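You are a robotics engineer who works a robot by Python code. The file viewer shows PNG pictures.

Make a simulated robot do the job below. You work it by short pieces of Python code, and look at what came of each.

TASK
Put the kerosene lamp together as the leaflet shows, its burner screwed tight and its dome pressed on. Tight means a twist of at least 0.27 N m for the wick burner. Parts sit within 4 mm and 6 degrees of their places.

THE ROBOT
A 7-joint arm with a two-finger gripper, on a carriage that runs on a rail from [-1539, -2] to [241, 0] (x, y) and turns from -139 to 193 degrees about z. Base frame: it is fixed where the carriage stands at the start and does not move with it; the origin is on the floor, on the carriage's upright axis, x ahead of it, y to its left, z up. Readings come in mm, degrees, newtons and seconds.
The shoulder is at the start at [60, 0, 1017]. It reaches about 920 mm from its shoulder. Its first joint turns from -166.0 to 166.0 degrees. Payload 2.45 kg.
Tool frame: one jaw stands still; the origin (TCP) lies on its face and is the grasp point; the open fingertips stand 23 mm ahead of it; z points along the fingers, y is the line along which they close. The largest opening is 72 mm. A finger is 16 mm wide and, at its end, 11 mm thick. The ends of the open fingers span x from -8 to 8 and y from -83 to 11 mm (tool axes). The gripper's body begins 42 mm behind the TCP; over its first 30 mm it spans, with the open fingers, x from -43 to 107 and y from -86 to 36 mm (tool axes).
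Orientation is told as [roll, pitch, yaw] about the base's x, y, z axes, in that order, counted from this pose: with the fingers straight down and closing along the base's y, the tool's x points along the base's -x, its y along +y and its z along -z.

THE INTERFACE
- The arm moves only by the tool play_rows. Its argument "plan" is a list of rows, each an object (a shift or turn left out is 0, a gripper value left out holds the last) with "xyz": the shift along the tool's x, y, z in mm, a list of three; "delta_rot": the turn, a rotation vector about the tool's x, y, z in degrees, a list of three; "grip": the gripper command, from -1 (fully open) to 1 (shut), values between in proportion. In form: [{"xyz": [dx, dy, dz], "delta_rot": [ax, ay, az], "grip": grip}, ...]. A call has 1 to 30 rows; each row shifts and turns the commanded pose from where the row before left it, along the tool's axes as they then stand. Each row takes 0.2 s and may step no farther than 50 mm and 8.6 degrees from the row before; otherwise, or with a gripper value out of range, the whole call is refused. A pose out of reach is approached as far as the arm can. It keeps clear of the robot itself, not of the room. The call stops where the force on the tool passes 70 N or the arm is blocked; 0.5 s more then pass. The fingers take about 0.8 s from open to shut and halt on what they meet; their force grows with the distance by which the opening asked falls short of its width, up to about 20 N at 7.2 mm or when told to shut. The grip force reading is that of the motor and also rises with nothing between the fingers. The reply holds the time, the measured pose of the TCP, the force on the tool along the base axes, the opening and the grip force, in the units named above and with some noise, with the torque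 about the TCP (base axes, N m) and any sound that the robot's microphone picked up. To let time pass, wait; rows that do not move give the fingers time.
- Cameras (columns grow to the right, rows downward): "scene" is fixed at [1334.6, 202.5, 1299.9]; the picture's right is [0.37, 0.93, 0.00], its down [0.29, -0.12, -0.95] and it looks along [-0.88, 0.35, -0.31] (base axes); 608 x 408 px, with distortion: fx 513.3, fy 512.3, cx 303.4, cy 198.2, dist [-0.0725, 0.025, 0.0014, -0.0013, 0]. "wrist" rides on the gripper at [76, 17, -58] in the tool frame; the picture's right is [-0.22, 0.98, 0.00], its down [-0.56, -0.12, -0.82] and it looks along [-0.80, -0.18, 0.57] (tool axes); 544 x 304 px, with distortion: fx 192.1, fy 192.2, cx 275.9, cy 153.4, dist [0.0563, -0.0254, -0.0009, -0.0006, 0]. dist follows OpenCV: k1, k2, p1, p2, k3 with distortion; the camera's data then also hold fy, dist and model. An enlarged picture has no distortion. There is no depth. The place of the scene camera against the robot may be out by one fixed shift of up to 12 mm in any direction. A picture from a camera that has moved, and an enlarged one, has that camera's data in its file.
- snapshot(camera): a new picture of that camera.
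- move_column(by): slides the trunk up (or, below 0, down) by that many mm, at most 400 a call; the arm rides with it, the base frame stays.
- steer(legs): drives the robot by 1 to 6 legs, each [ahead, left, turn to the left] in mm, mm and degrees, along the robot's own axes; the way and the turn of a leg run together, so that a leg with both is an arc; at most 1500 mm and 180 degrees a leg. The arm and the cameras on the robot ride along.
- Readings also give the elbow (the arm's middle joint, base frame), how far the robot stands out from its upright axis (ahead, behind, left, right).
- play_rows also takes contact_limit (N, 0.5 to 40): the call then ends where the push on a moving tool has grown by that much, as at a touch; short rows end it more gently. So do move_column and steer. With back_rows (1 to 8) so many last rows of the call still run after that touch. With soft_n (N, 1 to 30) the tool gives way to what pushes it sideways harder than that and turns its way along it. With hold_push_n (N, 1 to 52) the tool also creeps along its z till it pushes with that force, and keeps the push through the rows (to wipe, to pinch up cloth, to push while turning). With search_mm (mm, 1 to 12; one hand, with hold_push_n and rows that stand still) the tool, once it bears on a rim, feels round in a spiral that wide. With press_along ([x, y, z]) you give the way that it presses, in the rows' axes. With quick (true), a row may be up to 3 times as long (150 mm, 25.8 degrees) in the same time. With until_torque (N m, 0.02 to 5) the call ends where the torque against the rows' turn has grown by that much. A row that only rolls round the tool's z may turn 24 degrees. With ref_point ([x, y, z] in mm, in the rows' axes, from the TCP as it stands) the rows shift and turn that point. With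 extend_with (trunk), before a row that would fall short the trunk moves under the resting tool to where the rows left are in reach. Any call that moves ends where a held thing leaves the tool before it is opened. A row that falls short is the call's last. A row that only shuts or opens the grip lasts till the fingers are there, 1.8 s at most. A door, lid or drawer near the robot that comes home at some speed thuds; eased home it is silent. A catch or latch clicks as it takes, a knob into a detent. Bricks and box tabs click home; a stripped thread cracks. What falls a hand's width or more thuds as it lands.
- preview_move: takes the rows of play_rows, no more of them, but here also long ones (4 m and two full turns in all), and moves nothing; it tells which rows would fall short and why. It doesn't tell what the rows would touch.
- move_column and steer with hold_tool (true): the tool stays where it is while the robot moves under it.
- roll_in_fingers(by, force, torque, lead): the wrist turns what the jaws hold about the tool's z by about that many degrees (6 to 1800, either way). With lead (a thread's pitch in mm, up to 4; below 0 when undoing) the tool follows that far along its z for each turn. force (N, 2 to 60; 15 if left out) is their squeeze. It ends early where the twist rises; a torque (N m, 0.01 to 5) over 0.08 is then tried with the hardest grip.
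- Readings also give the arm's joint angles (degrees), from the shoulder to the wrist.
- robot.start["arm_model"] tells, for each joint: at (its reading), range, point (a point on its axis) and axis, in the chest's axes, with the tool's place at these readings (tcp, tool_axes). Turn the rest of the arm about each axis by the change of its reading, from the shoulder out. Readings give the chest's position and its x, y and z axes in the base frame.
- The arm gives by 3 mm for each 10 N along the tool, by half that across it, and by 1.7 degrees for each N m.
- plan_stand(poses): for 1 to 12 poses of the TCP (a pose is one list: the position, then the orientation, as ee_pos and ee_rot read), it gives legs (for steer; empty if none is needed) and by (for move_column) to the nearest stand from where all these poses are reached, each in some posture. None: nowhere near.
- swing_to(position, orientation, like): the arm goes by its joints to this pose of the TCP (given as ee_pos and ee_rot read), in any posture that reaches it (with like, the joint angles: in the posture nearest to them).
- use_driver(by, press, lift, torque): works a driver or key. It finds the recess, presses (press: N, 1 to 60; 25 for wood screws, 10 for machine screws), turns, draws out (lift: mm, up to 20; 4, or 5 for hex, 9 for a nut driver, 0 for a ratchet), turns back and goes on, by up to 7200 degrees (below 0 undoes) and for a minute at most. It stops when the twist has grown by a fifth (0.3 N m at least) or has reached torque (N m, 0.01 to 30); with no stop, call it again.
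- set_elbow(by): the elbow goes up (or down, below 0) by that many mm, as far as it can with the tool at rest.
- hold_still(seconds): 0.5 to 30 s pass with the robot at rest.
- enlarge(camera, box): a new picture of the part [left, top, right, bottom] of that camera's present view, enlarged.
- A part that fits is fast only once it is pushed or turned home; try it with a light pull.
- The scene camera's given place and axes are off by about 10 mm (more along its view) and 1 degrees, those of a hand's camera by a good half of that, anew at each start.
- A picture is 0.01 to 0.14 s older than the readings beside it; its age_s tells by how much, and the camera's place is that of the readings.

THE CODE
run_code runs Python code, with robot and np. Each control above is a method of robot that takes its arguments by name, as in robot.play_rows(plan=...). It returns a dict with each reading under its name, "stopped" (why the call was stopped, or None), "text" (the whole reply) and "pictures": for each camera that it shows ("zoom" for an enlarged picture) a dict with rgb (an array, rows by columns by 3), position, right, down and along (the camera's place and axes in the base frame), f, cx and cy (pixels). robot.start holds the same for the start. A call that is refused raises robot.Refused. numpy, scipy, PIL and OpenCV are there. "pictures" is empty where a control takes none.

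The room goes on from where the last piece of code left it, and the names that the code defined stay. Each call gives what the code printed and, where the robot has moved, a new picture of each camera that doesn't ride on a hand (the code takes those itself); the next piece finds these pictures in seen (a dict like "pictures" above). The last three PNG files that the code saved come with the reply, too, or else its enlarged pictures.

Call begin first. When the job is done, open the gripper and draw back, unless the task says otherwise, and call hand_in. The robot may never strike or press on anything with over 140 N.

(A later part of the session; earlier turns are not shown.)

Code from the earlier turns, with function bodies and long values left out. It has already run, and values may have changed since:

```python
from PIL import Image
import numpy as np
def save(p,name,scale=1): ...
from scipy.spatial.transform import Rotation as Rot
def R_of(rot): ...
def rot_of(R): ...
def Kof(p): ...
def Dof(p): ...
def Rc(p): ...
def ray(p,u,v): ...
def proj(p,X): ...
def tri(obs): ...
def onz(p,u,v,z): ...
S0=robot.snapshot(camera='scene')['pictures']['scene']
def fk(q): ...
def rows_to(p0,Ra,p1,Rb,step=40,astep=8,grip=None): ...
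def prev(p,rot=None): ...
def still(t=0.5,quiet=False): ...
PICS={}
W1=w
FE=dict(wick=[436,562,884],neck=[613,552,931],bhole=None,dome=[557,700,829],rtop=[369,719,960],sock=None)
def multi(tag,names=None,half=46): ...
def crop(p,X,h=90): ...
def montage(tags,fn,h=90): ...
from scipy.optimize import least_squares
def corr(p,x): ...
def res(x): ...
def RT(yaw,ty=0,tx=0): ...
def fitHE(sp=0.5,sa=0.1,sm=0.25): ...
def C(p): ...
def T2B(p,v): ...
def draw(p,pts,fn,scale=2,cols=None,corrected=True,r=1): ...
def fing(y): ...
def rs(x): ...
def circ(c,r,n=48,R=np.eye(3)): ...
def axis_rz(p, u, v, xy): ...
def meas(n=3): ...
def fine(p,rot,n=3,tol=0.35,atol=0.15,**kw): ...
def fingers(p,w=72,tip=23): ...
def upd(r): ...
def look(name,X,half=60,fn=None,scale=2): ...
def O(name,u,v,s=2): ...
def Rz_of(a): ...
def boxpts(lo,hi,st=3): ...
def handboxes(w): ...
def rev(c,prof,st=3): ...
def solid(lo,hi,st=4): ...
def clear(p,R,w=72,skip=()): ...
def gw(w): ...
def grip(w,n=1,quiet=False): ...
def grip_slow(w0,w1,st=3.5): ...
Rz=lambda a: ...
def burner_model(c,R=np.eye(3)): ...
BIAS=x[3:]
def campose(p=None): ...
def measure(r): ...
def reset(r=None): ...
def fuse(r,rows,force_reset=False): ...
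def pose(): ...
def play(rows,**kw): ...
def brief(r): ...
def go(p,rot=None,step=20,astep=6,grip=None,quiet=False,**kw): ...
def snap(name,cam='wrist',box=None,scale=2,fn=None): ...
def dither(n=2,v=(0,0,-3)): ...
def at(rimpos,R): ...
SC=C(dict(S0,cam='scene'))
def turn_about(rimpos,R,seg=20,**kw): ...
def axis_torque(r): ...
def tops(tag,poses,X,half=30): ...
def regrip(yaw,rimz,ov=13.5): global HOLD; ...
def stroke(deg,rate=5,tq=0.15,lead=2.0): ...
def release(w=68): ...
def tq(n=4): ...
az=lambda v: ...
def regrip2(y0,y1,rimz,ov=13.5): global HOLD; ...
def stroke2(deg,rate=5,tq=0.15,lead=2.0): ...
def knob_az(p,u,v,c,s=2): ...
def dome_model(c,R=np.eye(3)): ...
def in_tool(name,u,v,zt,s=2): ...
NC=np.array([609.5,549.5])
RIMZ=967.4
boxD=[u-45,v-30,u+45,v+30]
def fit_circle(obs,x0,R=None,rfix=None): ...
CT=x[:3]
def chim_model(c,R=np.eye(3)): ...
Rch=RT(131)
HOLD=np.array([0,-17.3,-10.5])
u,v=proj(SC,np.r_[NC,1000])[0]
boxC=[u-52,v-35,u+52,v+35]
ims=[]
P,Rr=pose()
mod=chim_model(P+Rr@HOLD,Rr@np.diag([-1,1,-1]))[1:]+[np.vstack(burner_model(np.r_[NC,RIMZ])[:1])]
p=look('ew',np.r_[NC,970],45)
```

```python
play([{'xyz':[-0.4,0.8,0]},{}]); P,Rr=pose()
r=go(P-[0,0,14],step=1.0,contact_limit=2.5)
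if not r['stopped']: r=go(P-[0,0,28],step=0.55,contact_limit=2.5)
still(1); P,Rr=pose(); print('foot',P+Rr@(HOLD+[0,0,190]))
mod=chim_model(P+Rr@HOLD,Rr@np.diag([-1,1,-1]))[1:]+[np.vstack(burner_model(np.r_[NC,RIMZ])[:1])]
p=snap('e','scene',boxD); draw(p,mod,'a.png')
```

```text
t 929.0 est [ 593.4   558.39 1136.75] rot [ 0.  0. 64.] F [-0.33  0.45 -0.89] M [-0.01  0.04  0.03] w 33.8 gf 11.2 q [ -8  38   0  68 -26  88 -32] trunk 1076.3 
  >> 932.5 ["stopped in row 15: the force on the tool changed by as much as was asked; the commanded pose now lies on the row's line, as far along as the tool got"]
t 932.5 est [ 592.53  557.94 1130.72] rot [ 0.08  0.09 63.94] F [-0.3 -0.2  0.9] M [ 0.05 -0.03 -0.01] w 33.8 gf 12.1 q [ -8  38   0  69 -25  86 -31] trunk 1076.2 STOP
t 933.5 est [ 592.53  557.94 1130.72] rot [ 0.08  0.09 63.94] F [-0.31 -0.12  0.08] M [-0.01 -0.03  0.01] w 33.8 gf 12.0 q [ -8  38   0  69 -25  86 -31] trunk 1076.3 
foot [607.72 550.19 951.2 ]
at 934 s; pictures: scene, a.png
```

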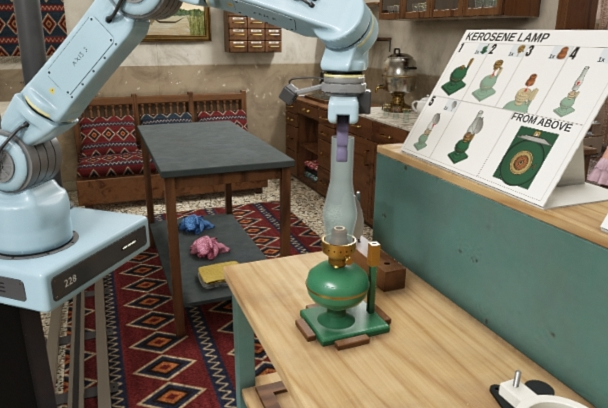

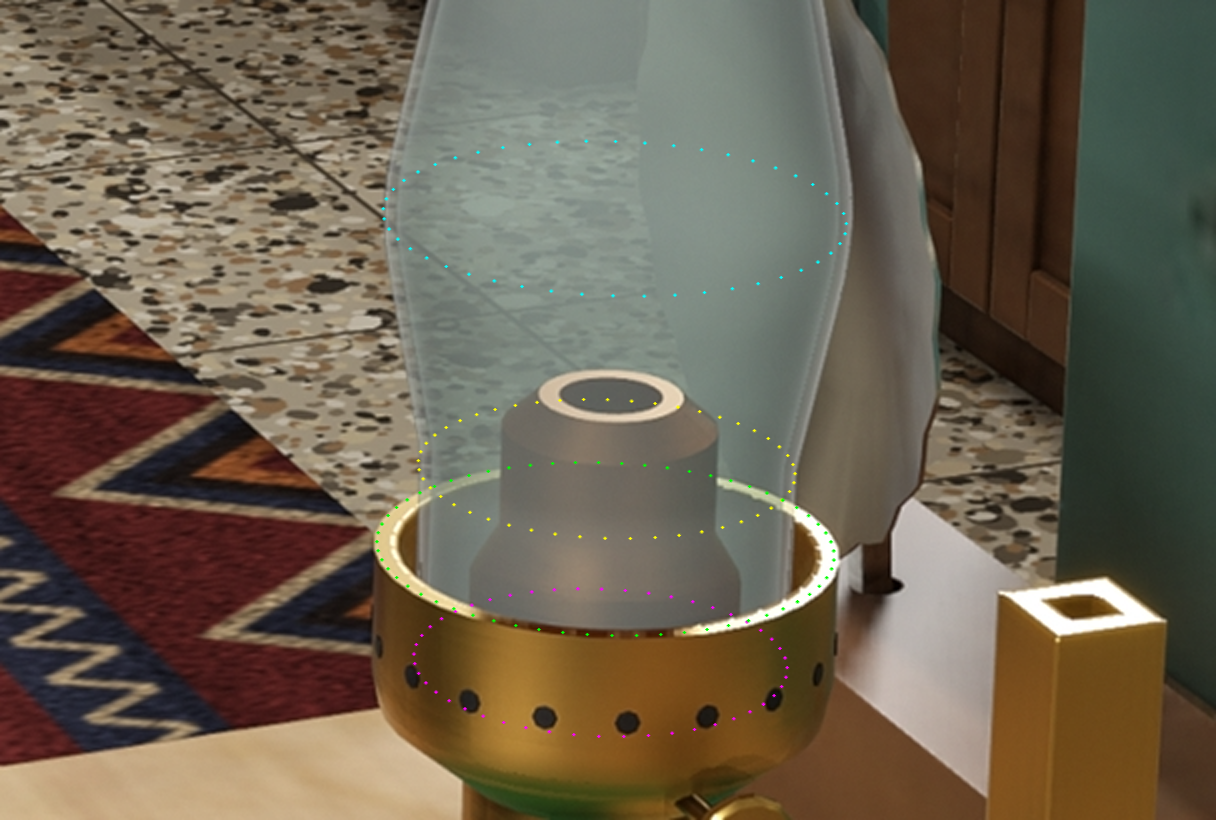

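```python
upd(robot.play_rows(plan=[{'grip':gw(w)} for w in (32.5,36,39.5,43,47,52,56)]+[{},{}])); 
P,Rr=pose(); go(P+9*Rr[:,1],step=1.2); P,Rr=pose()
go(P+[0,0,70],step=4,contact_limit=3)
p=snap('e','scene',[270,120,420,350]); draw(p,chim_model(np.r_[NC,1141.2]),'a.png')
go([500,520,1200],RT(64),step=12)
go([420,600,1060],RT(90),step=12); dither(1)
RTOP=FE['rtop'].copy()
look('r0',RTOP-[0,0,50],110,'b.png')
```

```text
t 937.9 est [ 584.73  561.45 1131.01] rot [ 0.08  0.09 63.94] F [-0.52  0.04 -0.15] M [0.01 0.03 0.02] w 56.4 gf 0.0 q [ -8  38   0  69 -25  86 -30] trunk 1076.3 
t 942.1 est [ 584.67  561.68 1201.38] rot [ 0.05  0.05 63.95] F [-0.43  0.22  0.22] M [0.01 0.02 0.01] w 56.4 gf 0.1 q [ -9  37  -1  59 -31 102 -37] trunk 1076.3 
t 944.2 est [ 501.19  519.54 1200.67] rot [ 0.01 -0.   64.01] F [-0.3   0.06 -0.02] M [0.07 0.02 0.01] w 56.4 gf 0.0 q [-14  24   0  81 -26  89 -26] trunk 1076.3 
t 947.9 est [ 421.05  600.52 1059.46] rot [-0.05 -0.19 90.02] F [-0.14  0.12 -0.11] M [ 0.03  0.   -0.02] w 56.4 gf 0.0 q [-20  38   7  84 -24  69 -30] trunk 1076.3
at 949 s; pictures: scene, a.png, b.png
```

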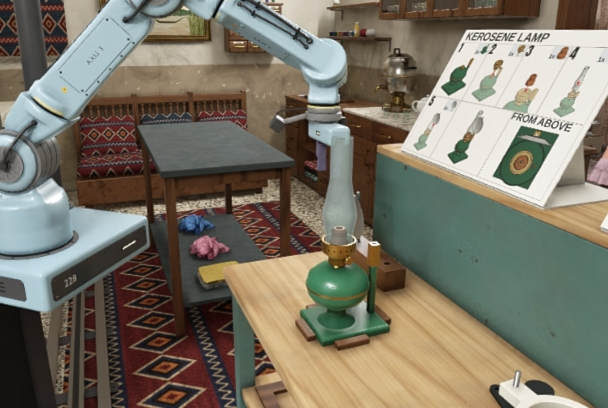

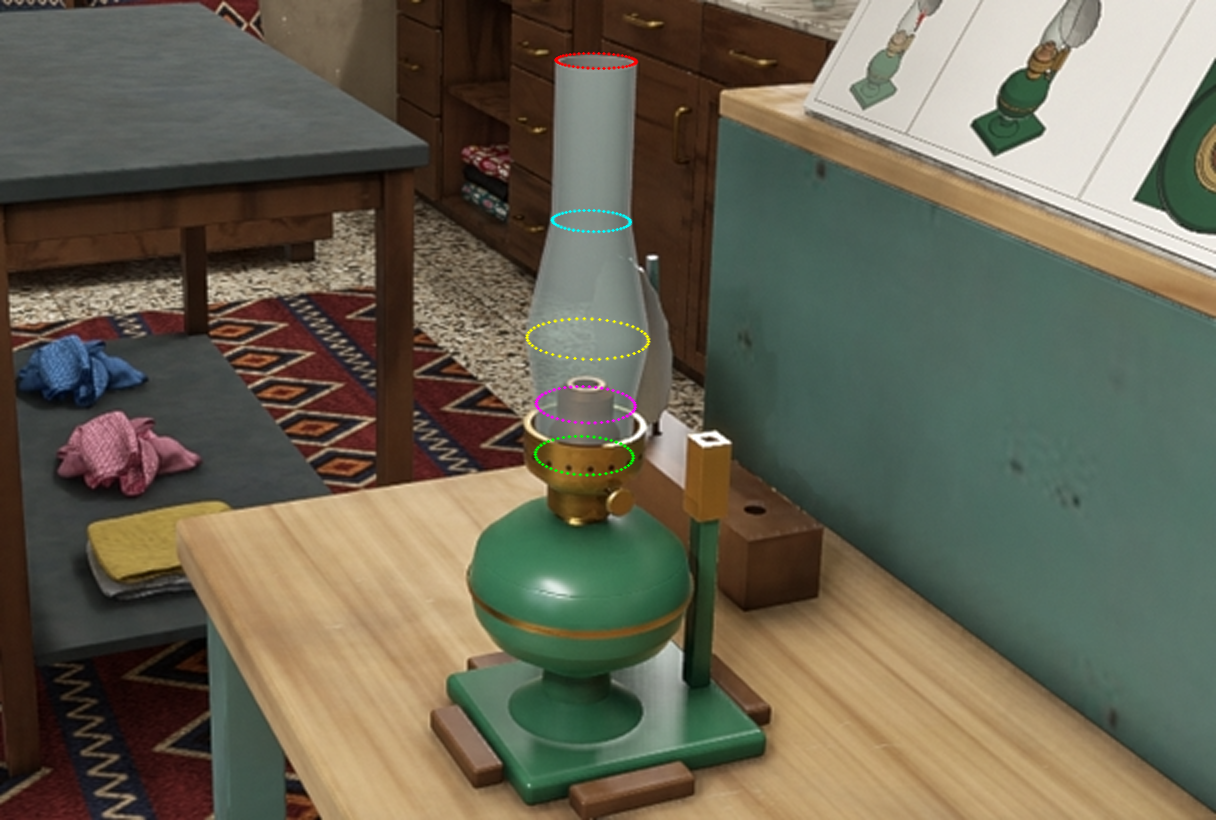

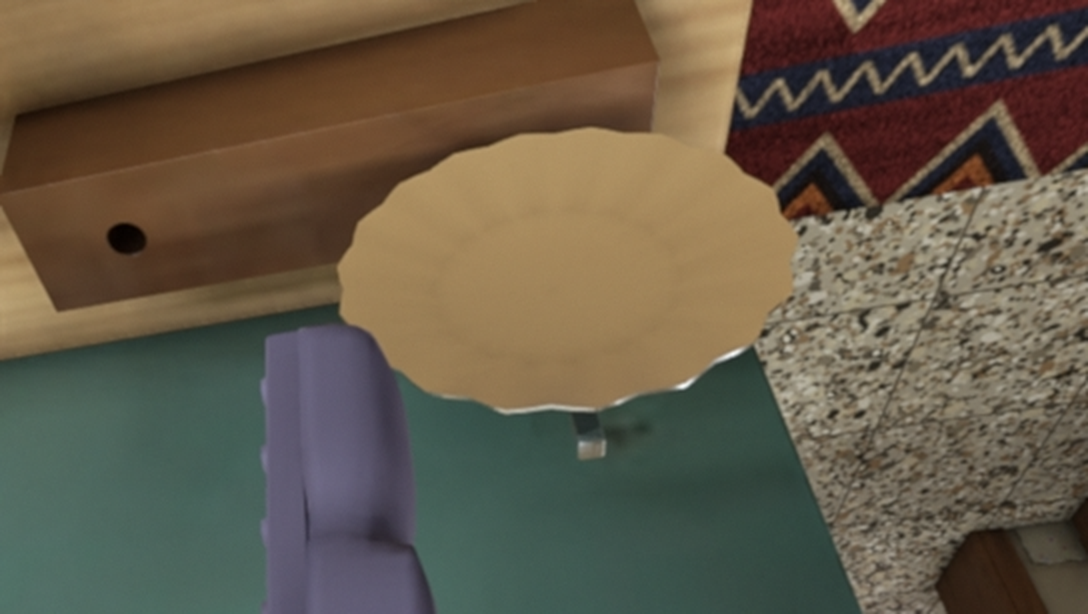

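```python
W1d=dict(W1,cam='wrist'); S0d=dict(S0,cam='scene')
print('shelf corner',tri([(C(S0d),377,154),(C(W1d),467.5,144)]))
print('leaflet corner',tri([(C(S0d),402,151),(C(W1d),423,172)]))
snap('r0f',fn='a.png')
go([440,690,1040],RT(170),step=12); dither(1)
look('r1',RTOP-[0,0,55],110,'b.png')
go([380,680,1050],RT(100,20),step=12); dither(1)
look('r2',RTOP-[0,0,40],110,'c.png')
```

```text
shelf corner (array([ 291.71,  802.57, 1030.16]), [np.float64(4.116279886605289), np.float64(4.1162798866056205)])
leaflet corner (array([ 375.41,  815.6 , 1050.94]), [np.float64(0.9806064850157683), np.float64(0.9806064850157853)])
t 952.2 est [ 439.39  689.7  1039.5 ] rot [ -0.07   0.27 170.06] F [ 0.02  0.31 -0.12] M [-0.02 -0.02  0.  ] w 56.4 gf 0.0 q [ -16   54   22   57  -44   86 -109] trunk 1076.3 
t 956.3 est [ 380.41  680.99 1050.4 ] rot [ 0.2  20.03 99.91] F [ 0.13 -0.38  0.07] M [ 0.02 -0.02 -0.02] w 56.4 gf 0.0 q [-31  62   0  36 -50 125 -62] trunk 1076.3
at 957 s; pictures: scene, a.png, b.png, c.png
```

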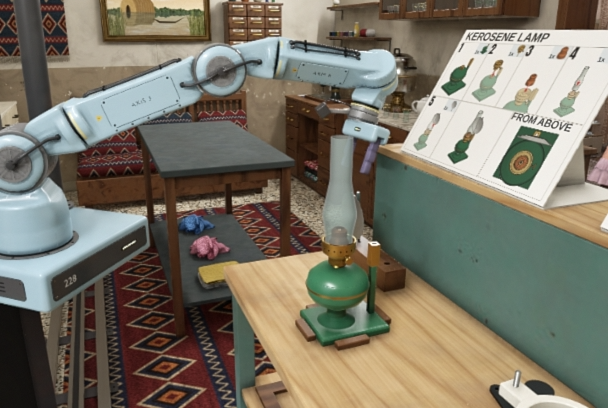

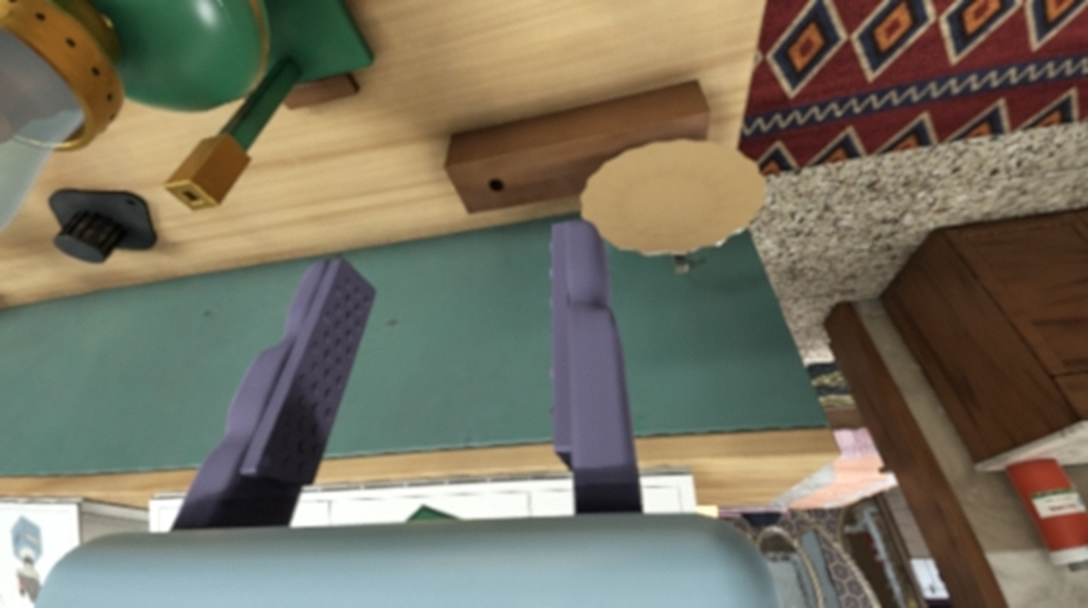

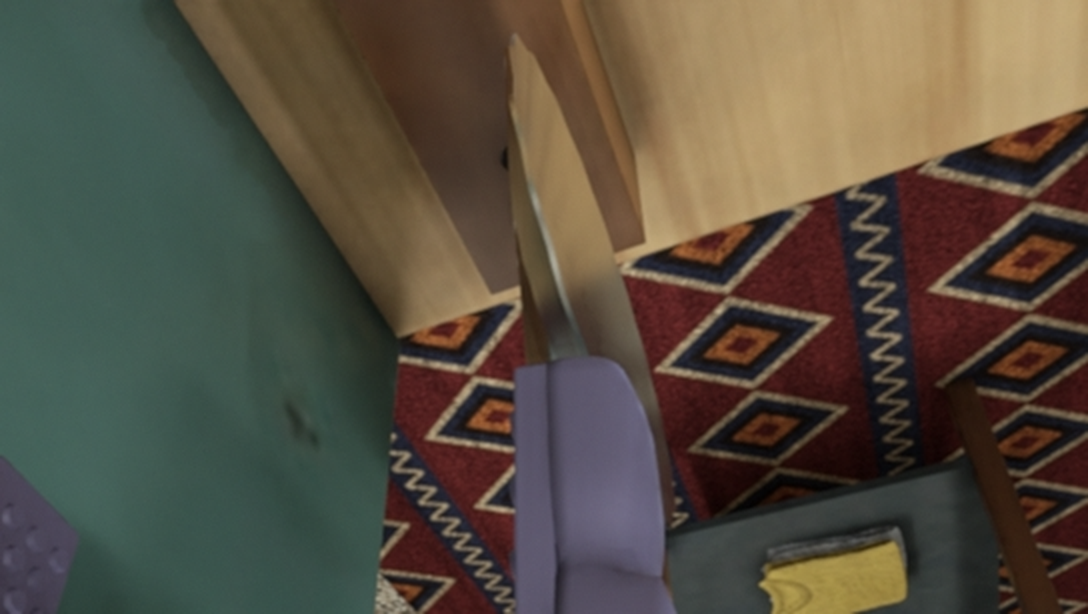

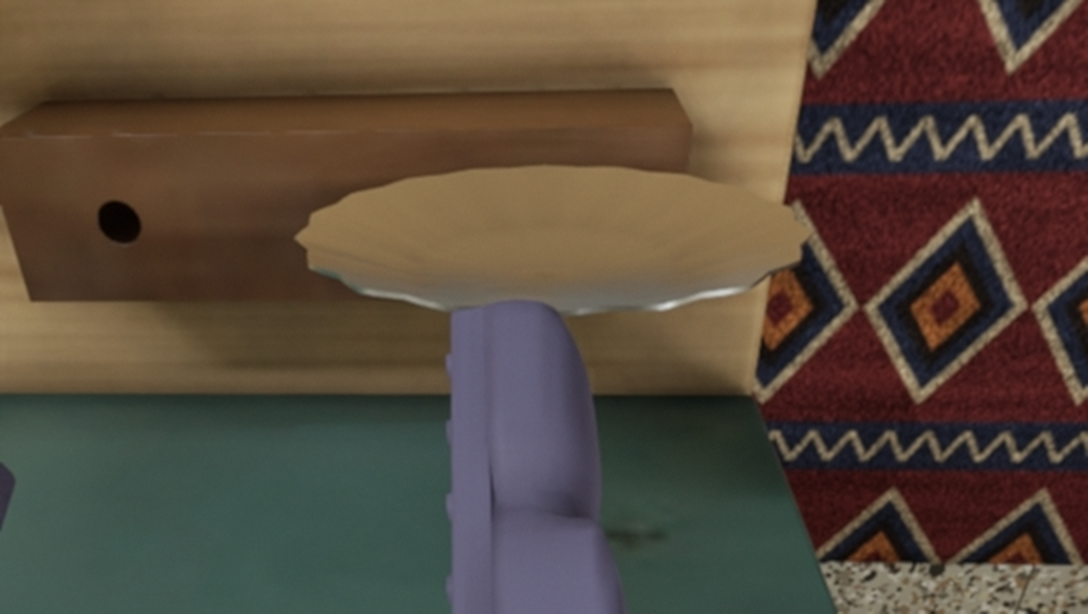

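```python
grip(72,2)
go([370,680,1050],RT(60),step=12)
go([330,725,1030],RT(0),step=10); dither(1)
look('r3',RTOP-[0,0,50],110,'a.png')
go([290,722,990],RT(0,0),step=8); dither(1)
look('r4',RTOP-[0,0,55],140,'b.png')
look('r4t',RTOP-[0,0,10],45,'c.png')
```

```text
t 958.1 est [ 379.98  681.28 1050.27] rot [ 0.2  20.03 99.91] F [ 0.1  -0.02  0.04] M [-0.01  0.   -0.02] w 71.9 gf 0.0 q [-32  62   0  36 -50 126 -62] trunk 1076.3 
t 960.5 est [ 369.99  679.41 1050.75] rot [ 0.14  0.04 60.05] F [-0.29  0.2  -0.49] M [0.01 0.   0.  ] w 71.9 gf 0.1 q [-31  48   0  64 -23  80  -1] trunk 1076.3 
t 963.2 est [ 330.03  727.07 1029.78] rot [-0.17 -0.15 -0.08] F [0.5  0.38 0.18] M [0.01 0.   0.03] w 71.9 gf 0.1 q [-40  58 -14  49 -14  89  54] trunk 1076.3 
  !! pose off prediction by [ 0.53 -2.31 -0.97]
t 966.3 est [289.76 721.78 989.99] rot [ 0.13 -0.1  -0.01] F [ 0.13  0.25 -0.21] M [ 0.   -0.02  0.02] w 71.9 gf 0.1 q [-44  58 -14  56 -10  80  60] trunk 1076.3
at 967 s; pictures: scene, a.png, b.png, c.png
```

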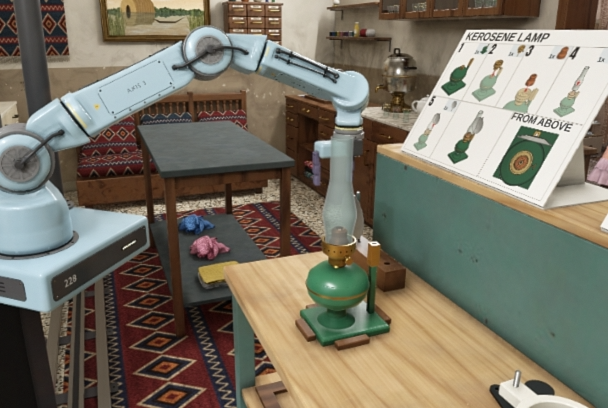

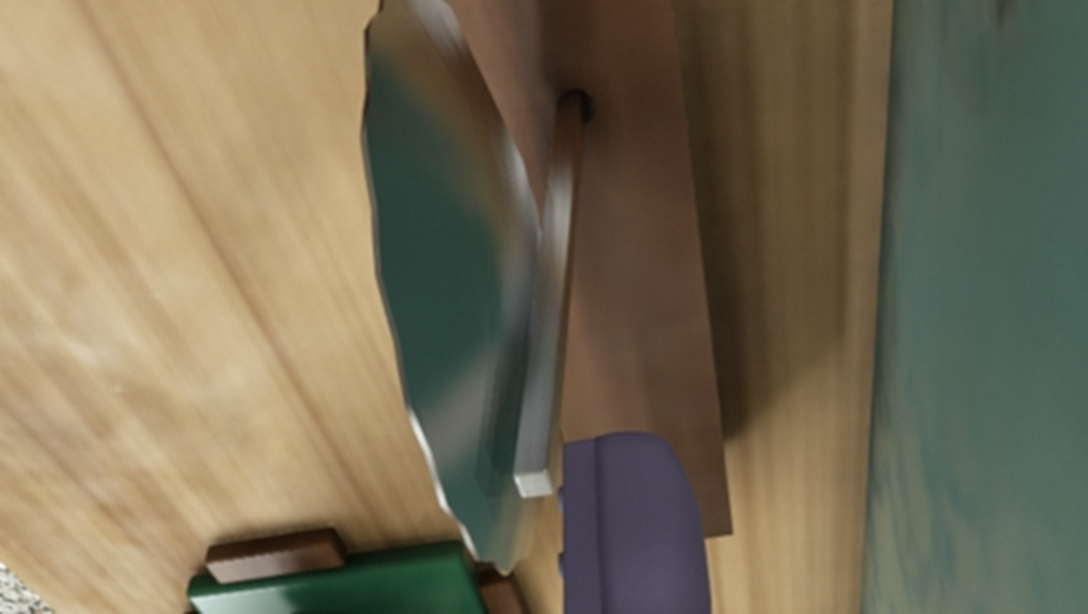

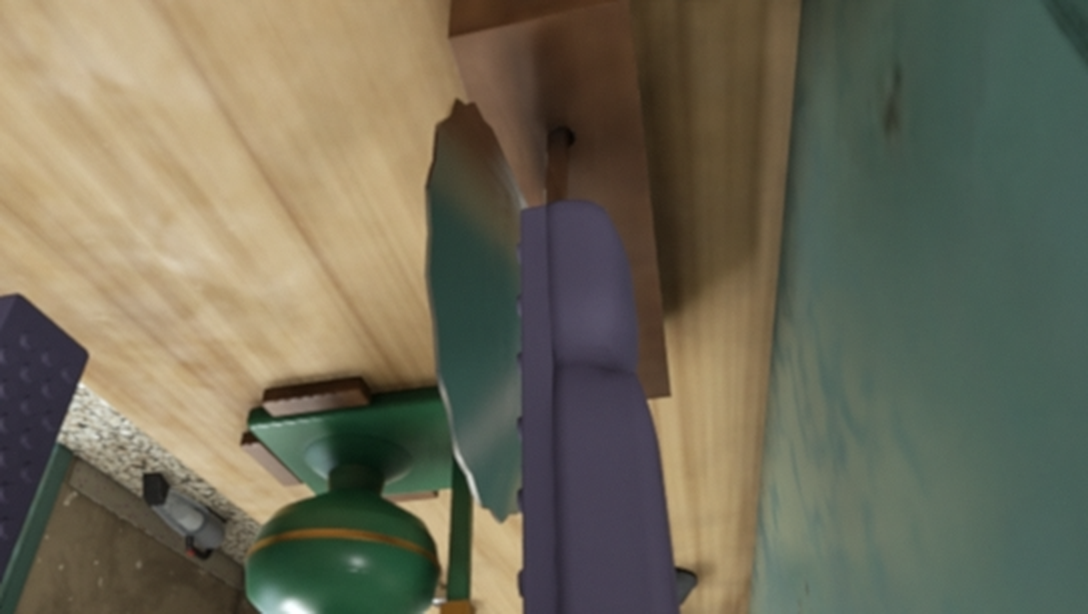

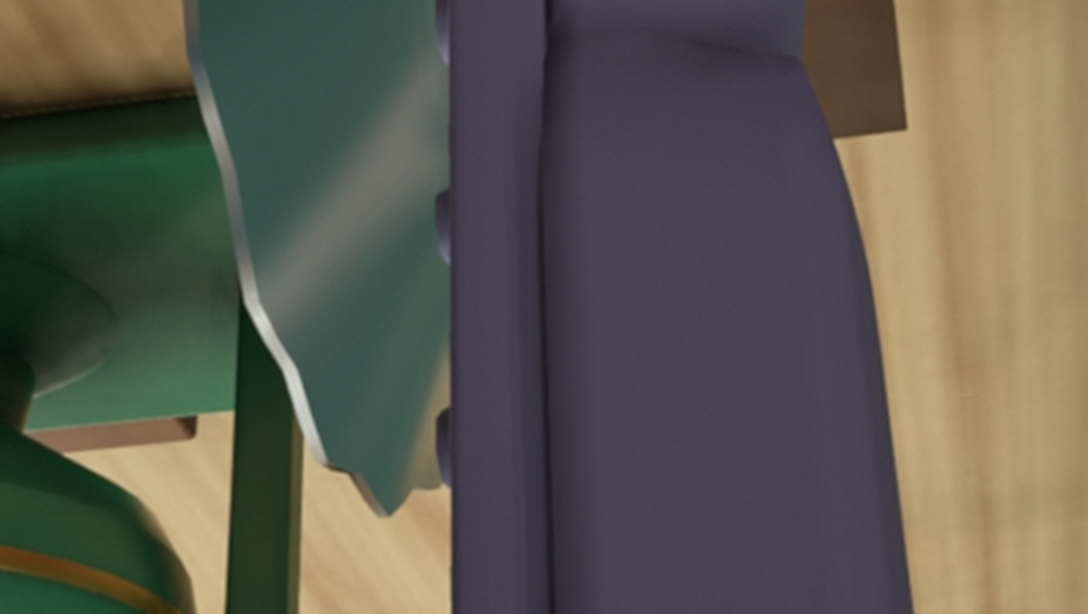

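```python
go([300,735,1010],RT(-12),step=8); dither(1)
look('r5',RTOP-[0,0,55],130,'a.png')
look('r5t',RTOP-[0,0,12],45,'b.png')
print(tri([O('r5t',544,307),O('r3',535,484),O('r0',591,450)]))
print('hole',onz(*O('r3',577,108),844.6),onz(*O('r4',561,138),844.6))
```

```text
t 968.6 est [ 301.52  734.64 1009.66] rot [  0.05  -0.1  -12.  ] F [ 0.48 -0.09  0.21] M [ 0.   -0.01  0.02] w 71.9 gf 0.1 q [-43  60 -17  48 -11  87  68] trunk 1076.3 
(array([368.02, 712.84, 959.43]), [np.float64(5.107581582803525), np.float64(3.83438849326775), np.float64(2.259305289312421)])
hole [369.03 719.27 844.6 ] [368.57 718.23 844.6 ]
at 970 s; pictures: scene, a.png, b.png
```

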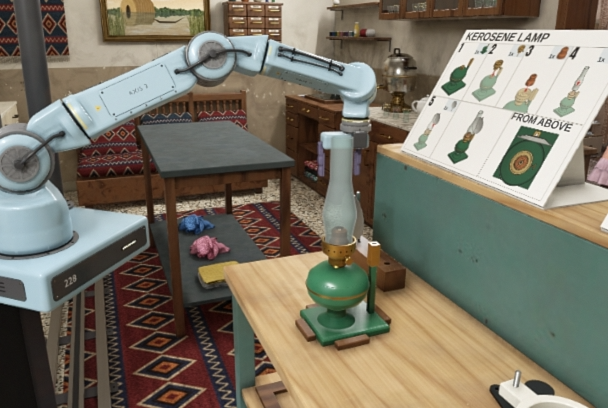

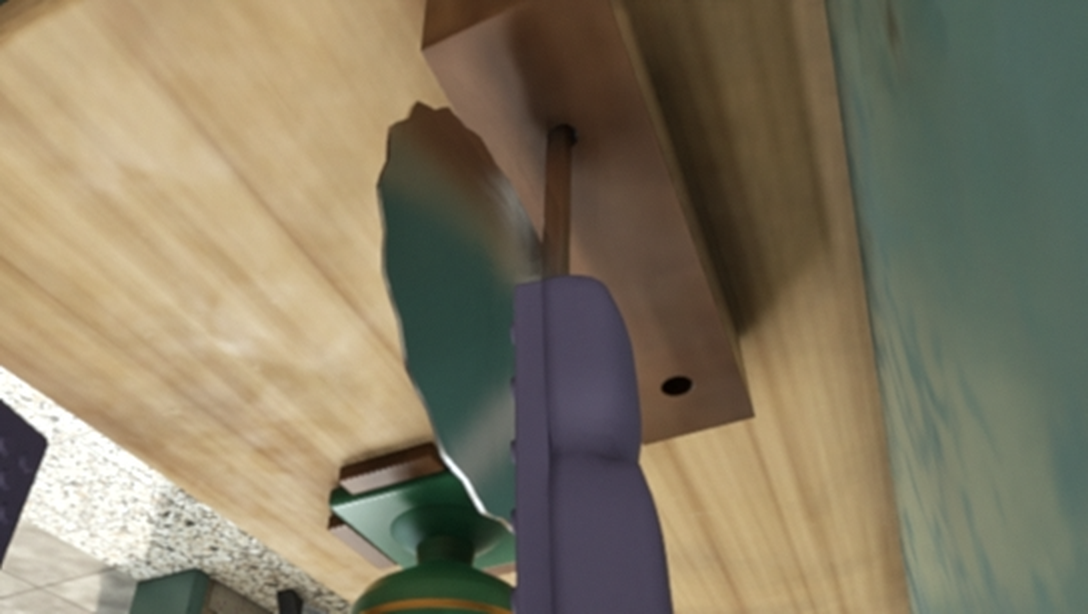

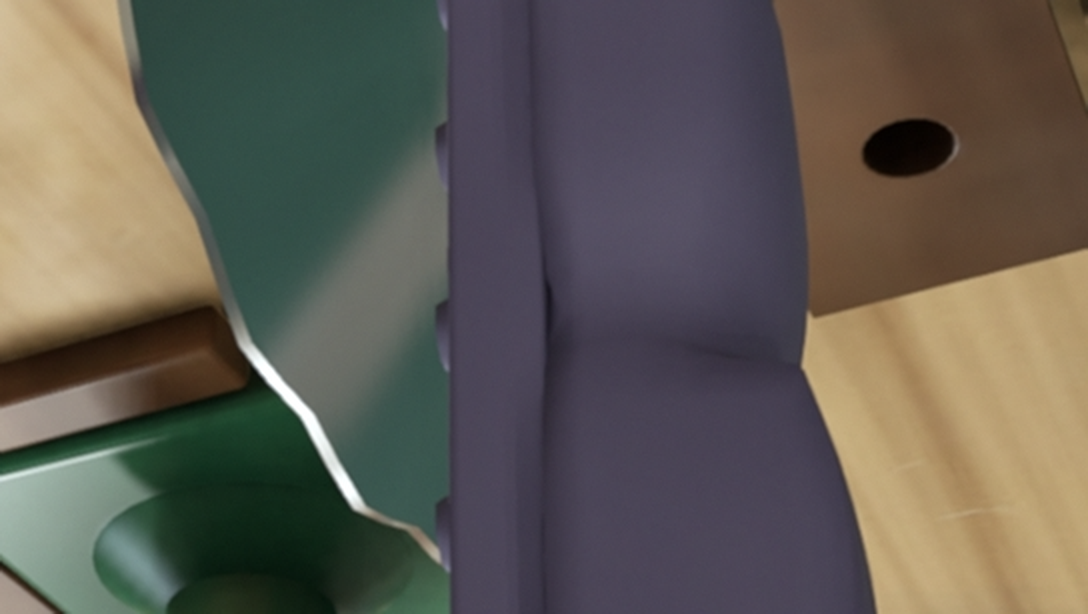

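```python
rimpts=[O('r0',*q) for q in [(340,270),(590,129),(795,240),(500,412),(686,388),(440,163),(720,155),(395,370),(760,330),(370,205)]]+\
 [O('r2',*q) for q in [(297,238),(810,238),(545,167),(400,183),(700,178),(360,292),(665,306),(745,287)]]+\
 [O('r3',*q) for q in [(364,130),(377,270),(410,410),(443,505),(478,558),(505,573)]]+\
 [O('r5',*q) for q in [(415,103),(378,183),(385,265),(405,370),(442,455),(480,510)]]
tops_=[O('r3',535,484),O('r0',591,450)]
stem_=[O('r3',571,125),O('r3',560,240),O('r4',558,160),O('r5',559,170),O('r5',556,260)]
def RM(x): return Rot.from_euler('xyz',x[3:6],degrees=True).as_matrix()
def f(x):
    R=RM(x);T=x[:3];c=T+R@[0,-x[6],-x[7]];cp=circ([0,0,0],x[8],720)[:,[0,2,1]]@R.T+c; out=[]
    for ob in rimpts:
        o,d=ray(*ob); out.append(np.linalg.norm(np.cross(cp-o,d),axis=1).min())
    for ob in tops_:
        o,d=ray(*ob); out+=list(2*np.cross(T-o,d))
    for ob in stem_:
        o,d=ray(*ob); n=np.cross(d,R[:,2]); out.append(n@(T-o)/np.linalg.norm(n))
    out+=list((T-FE['rtop'])*1.0)
    h=T+R[:,2]*(844.6-T[2])/R[2,2]; out.append(h[0]-368.8)
    return np.array(out)
s=least_squares(f,[370,711.6,963.7,3,0,0,14,55,52],diff_step=1e-3,x_scale=1); RX=s.x; print(RX,np.sqrt(np.mean(s.fun**2)))
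def refl_model(T,R,L=160):
    st=np.array([[sx*2.75,sy*2.75,-z] for sx in(-1,1) for sy in(-1,1) for z in np.arange(0,L+.1,5)])
    return [T+(circ([0,0,0],RX[8],72)[:,[0,2,1]]+[0,-RX[6],-RX[7]])@R.T, T+st@R.T, T+(circ([0,0,0],26,48)[:,[0,2,1]]+[0,-3,-RX[7]])@R.T]
for n,fn in zip(['r3','r0','r5'],'abc'): draw(PICS[n],refl_model(RX[:3],RM(RX),120),fn+'.png')
```

```text
[369.45 711.22 963.1    3.14  -0.01  -0.31  15.78  51.9   54.06] 0.4702473924350587
at 970 s; pictures: a.png, b.png, c.png
```

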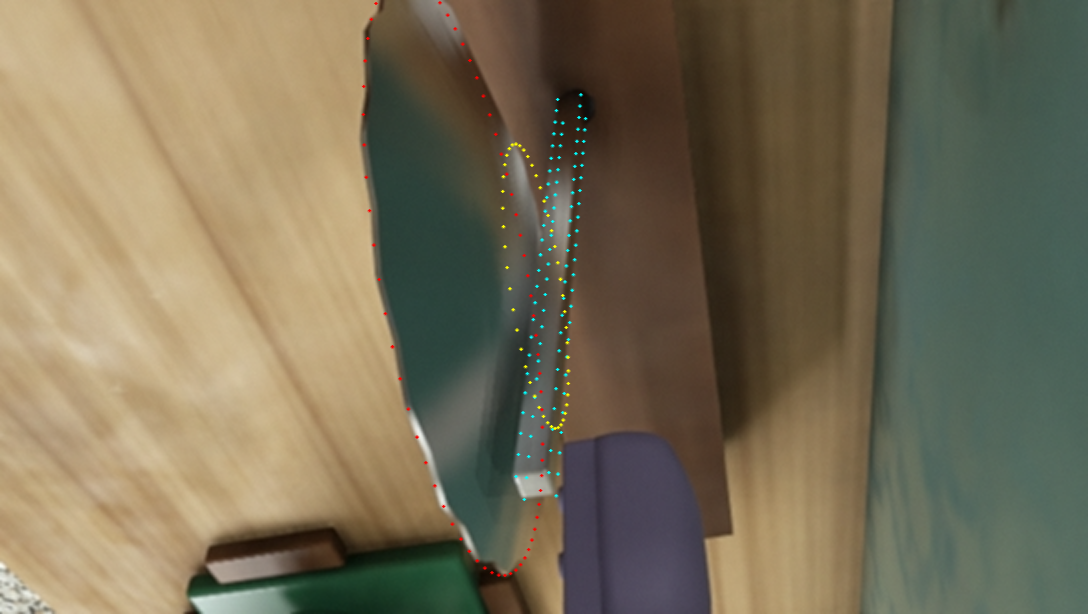

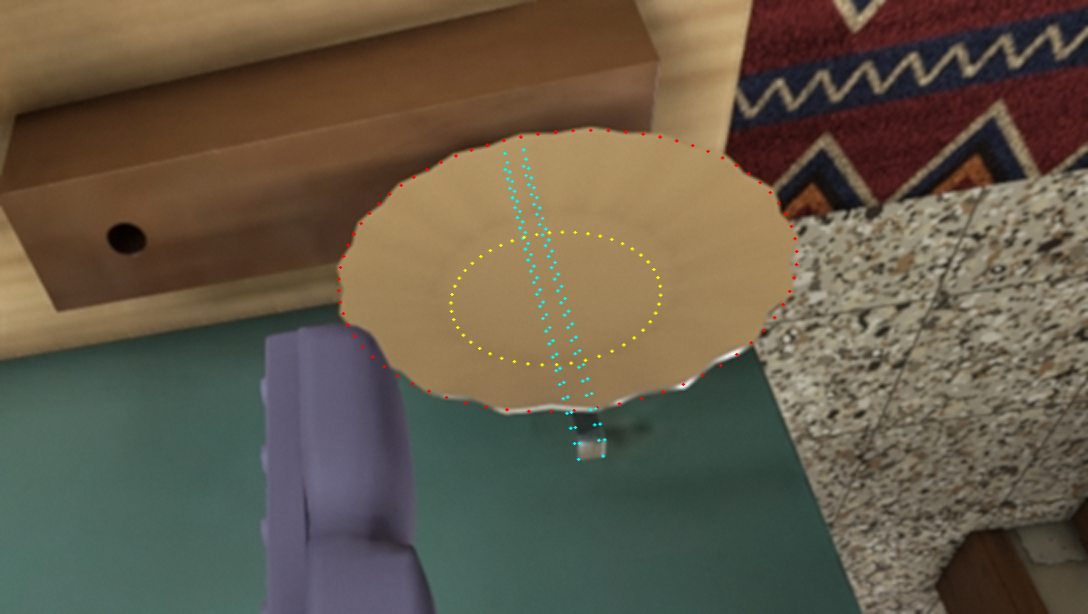

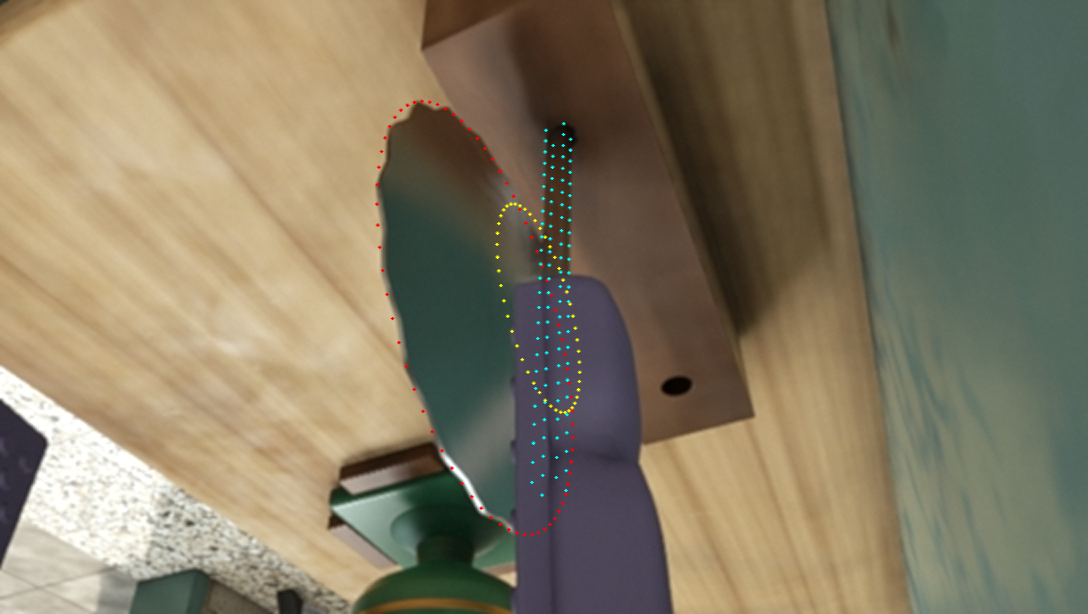

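```python
print('wall foot',onz(*O('r4',800,20),800),onz(*O('r4',752,590),800),onz(*O('r2',700,396),800),onz(*O('r2',200,394),800),onz(*O('r1',398,337),800))
go([400,700,1080],RT(40),step=10)
go([400,690,1120],RT(90,15),step=10); dither(1)
p=snap('sh',box=[100,100,500,270]); 
line=lambda y,z:np.array([[x,y,z] for x in np.arange(290,600,5.)])
draw(p,[line(799,1030),line(799,1050),line(815,1051),line(799,800)],'a.png')
p=PICS['h1']; draw(p,[T2B(p,boxpts([-22,-75,-80],[22,30,-42],2)-BIAS@p['tool'][1]*-1)],'b.png',scale=2)
```

```text
wall foot [374.65 798.74 800.  ] [960.3  798.36 800.  ] [310.41 800.53 800.  ] [498.14 799.72 800.  ] [292.58 799.28 800.  ]
t 972.7 est [ 399.35  701.04 1079.9 ] rot [ 0.12  0.1  39.93] F [-0.31  0.64  0.29] M [ 0.    0.01 -0.03] w 71.9 gf 0.0 q [-31  52  -6  51 -22  92  10] trunk 1076.2 
t 975.1 est [ 398.41  687.54 1120.11] rot [-0.24 15.03 89.73] F [-0.4   0.01  0.97] M [-0.01  0.01  0.01] w 71.9 gf 0.0 q [-30  65  -7  18 -56 147 -71] trunk 1076.3
at 977 s; pictures: scene, a.png, b.png
```

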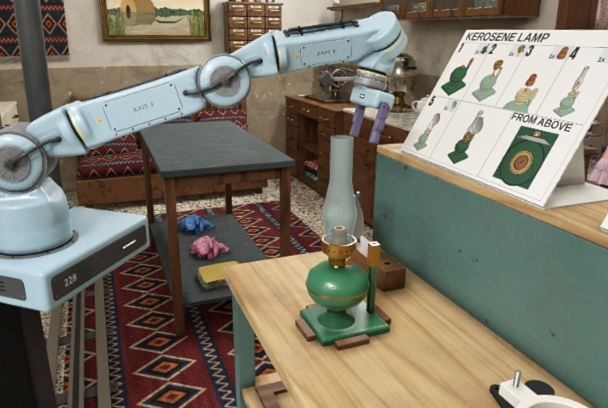

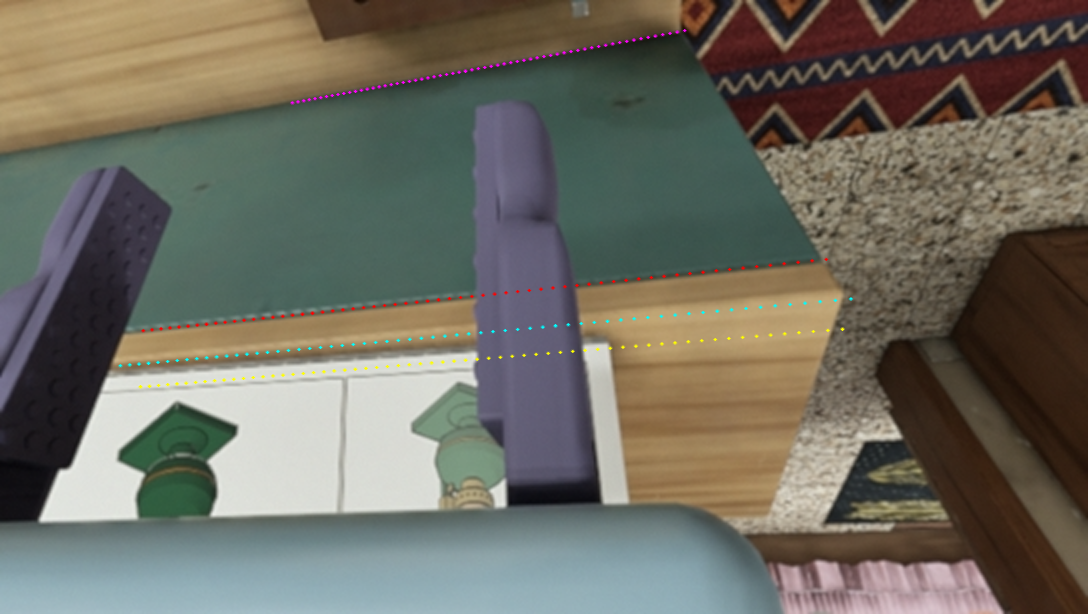

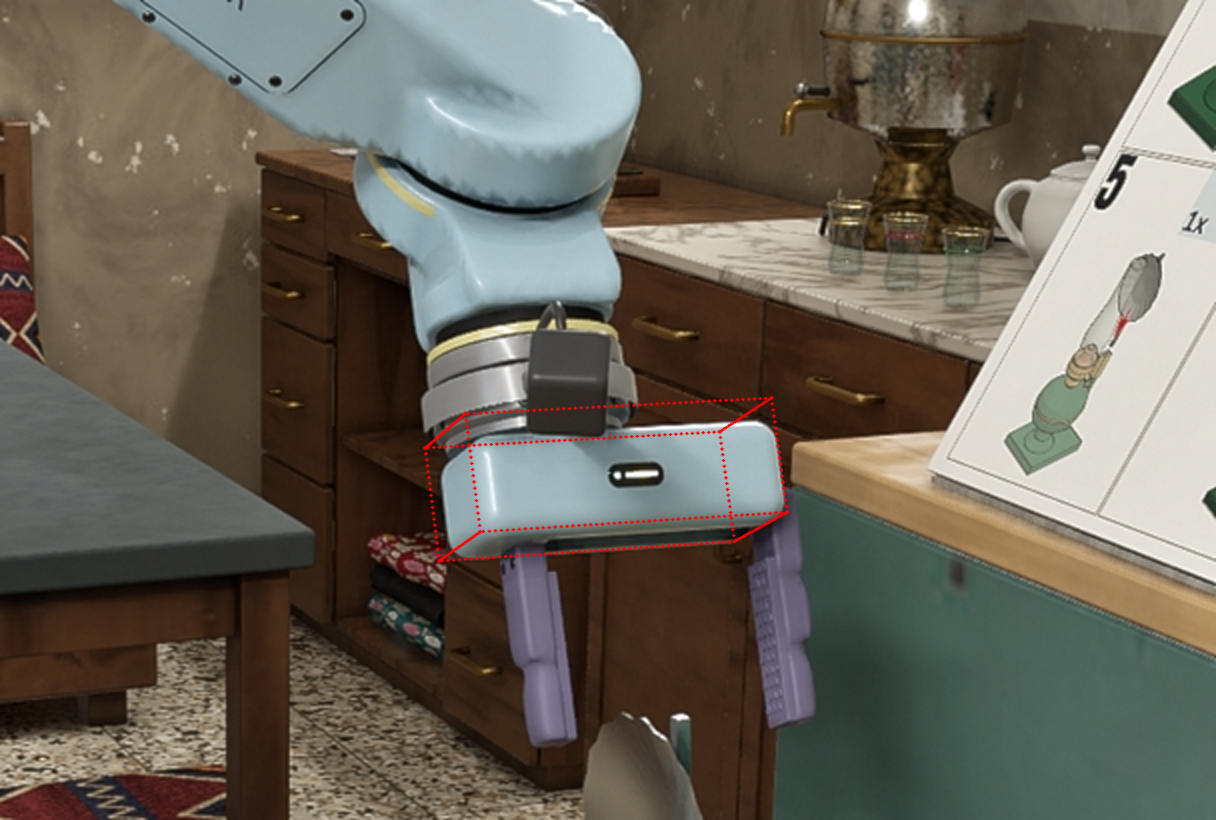

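```python
Tr=RX[:3].copy(); Rrf=RM(RX)
Rt=Rrf@RT(90); grip(22,2)
def tcp_for(T,Rt,hold): return T-Rt@np.array(hold)
go(tcp_for(Tr,Rt,[4,-11,80]),Rt,step=10)
go(tcp_for(Tr,Rt,[4,-11,32]),Rt,step=4,contact_limit=3); dither(1,(0,0,-2))
p=look('s0',Tr-[0,0,5],50); draw(p,refl_model(Tr,Rrf,60)[:2]+[fingers(p,22)],'a.png')
```

```text
t 977.5 est [ 397.6   687.84 1119.8 ] rot [-0.24 15.03 89.73] F [-0.12  0.04  0.09] M [-0.01 -0.04  0.01] w 21.8 gf 0.1 q [-30  66  -7  16 -58 150 -74] trunk 1078.9 
t 979.8 est [ 358.61  711.36 1043.51] rot [ 0.17 -3.01 89.72] F [-0.18 -0.17 -0.36] M [ 0.    0.03 -0.01] w 21.8 gf 0.1 q [-28  52   8  57 -29  80 -26] trunk 1078.6 
t 983.0 est [358.52 713.37 995.71] rot [ 0.04 -3.23 89.75] F [-0.33 -0.18 -0.06] M [ 0.02  0.01 -0.02] w 21.8 gf 0.1 q [-28  55   8  60 -27  72 -23] trunk 1078.6
at 984 s; pictures: scene, a.png
```

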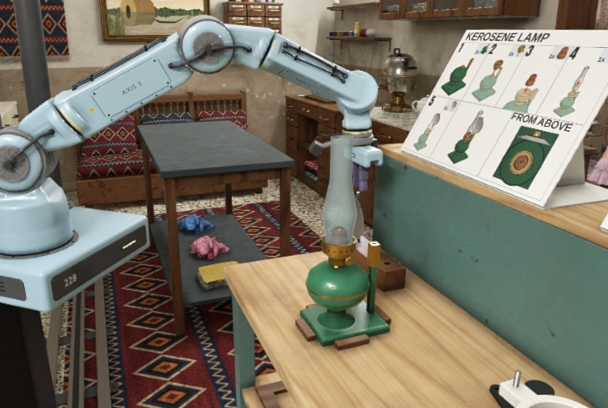

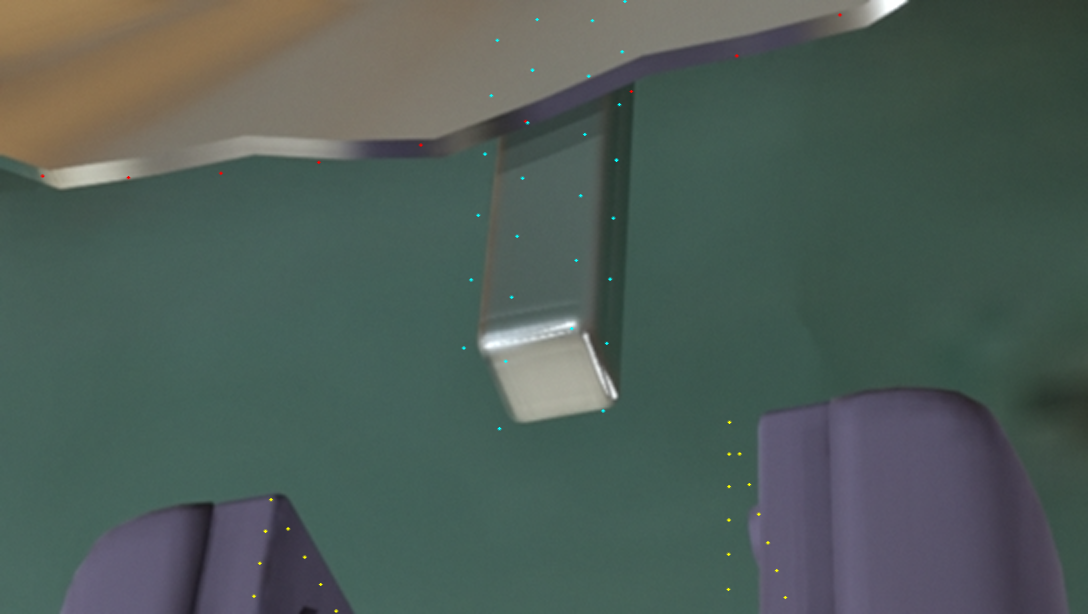

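```python
r=go(tcp_for(Tr,Rt,[4,-11,3.7]),Rt,step=1.5,contact_limit=2)
if not r['stopped']:
    go(tcp_for(Tr,Rt,[4,-3.6,3.7]),Rt,step=1.2)
    p=look('s1',Tr-[0,0,8],50); draw(p,refl_model(Tr,Rrf,60)[:2]+[fingers(p,22)],'a.png')
    grip_slow(22,0); grip(0,2)
    p=look('s2',Tr-[0,0,8],50); draw(p,refl_model(Tr,Rrf,60)[:2]+[fingers(p,5.5)],'b.png')
```

```text
t 988.6 est [358.7  715.2  967.29] rot [-0.01 -3.14 89.69] F [ 0.16 -0.62 -0.39] M [0.04 0.03 0.  ] w 21.8 gf 0.1 q [-28  57   8  61 -27  69 -22] trunk 1078.6 
  !! pose off prediction by [-0.3   1.85  1.38]
t 990.3 est [365.58 716.89 968.39] rot [ 0.05 -3.35 89.79] F [-0.18  0.25  0.04] M [0.02 0.02 0.02] w 21.8 gf 0.2 q [-28  58   8  60 -27  70 -23] trunk 1078.6 
t 997.3 est [365.58 716.89 968.39] rot [ 0.05 -3.35 89.79] F [0.2  0.   0.05] M [-0.03 -0.05 -0.01] w 6.1 gf 5.4 q [-28  58   8  60 -27  70 -23] trunk 1078.6 
t 997.8 est [365.58 716.89 968.39] rot [ 0.05 -3.35 89.79] F [0.5  0.18 0.5 ] M [-0.01 -0.1   0.  ] w 6.1 gf 5.9 q [-28  58   8  60 -27  70 -23] trunk 1078.6
at 998 s; pictures: scene, a.png, b.png
```

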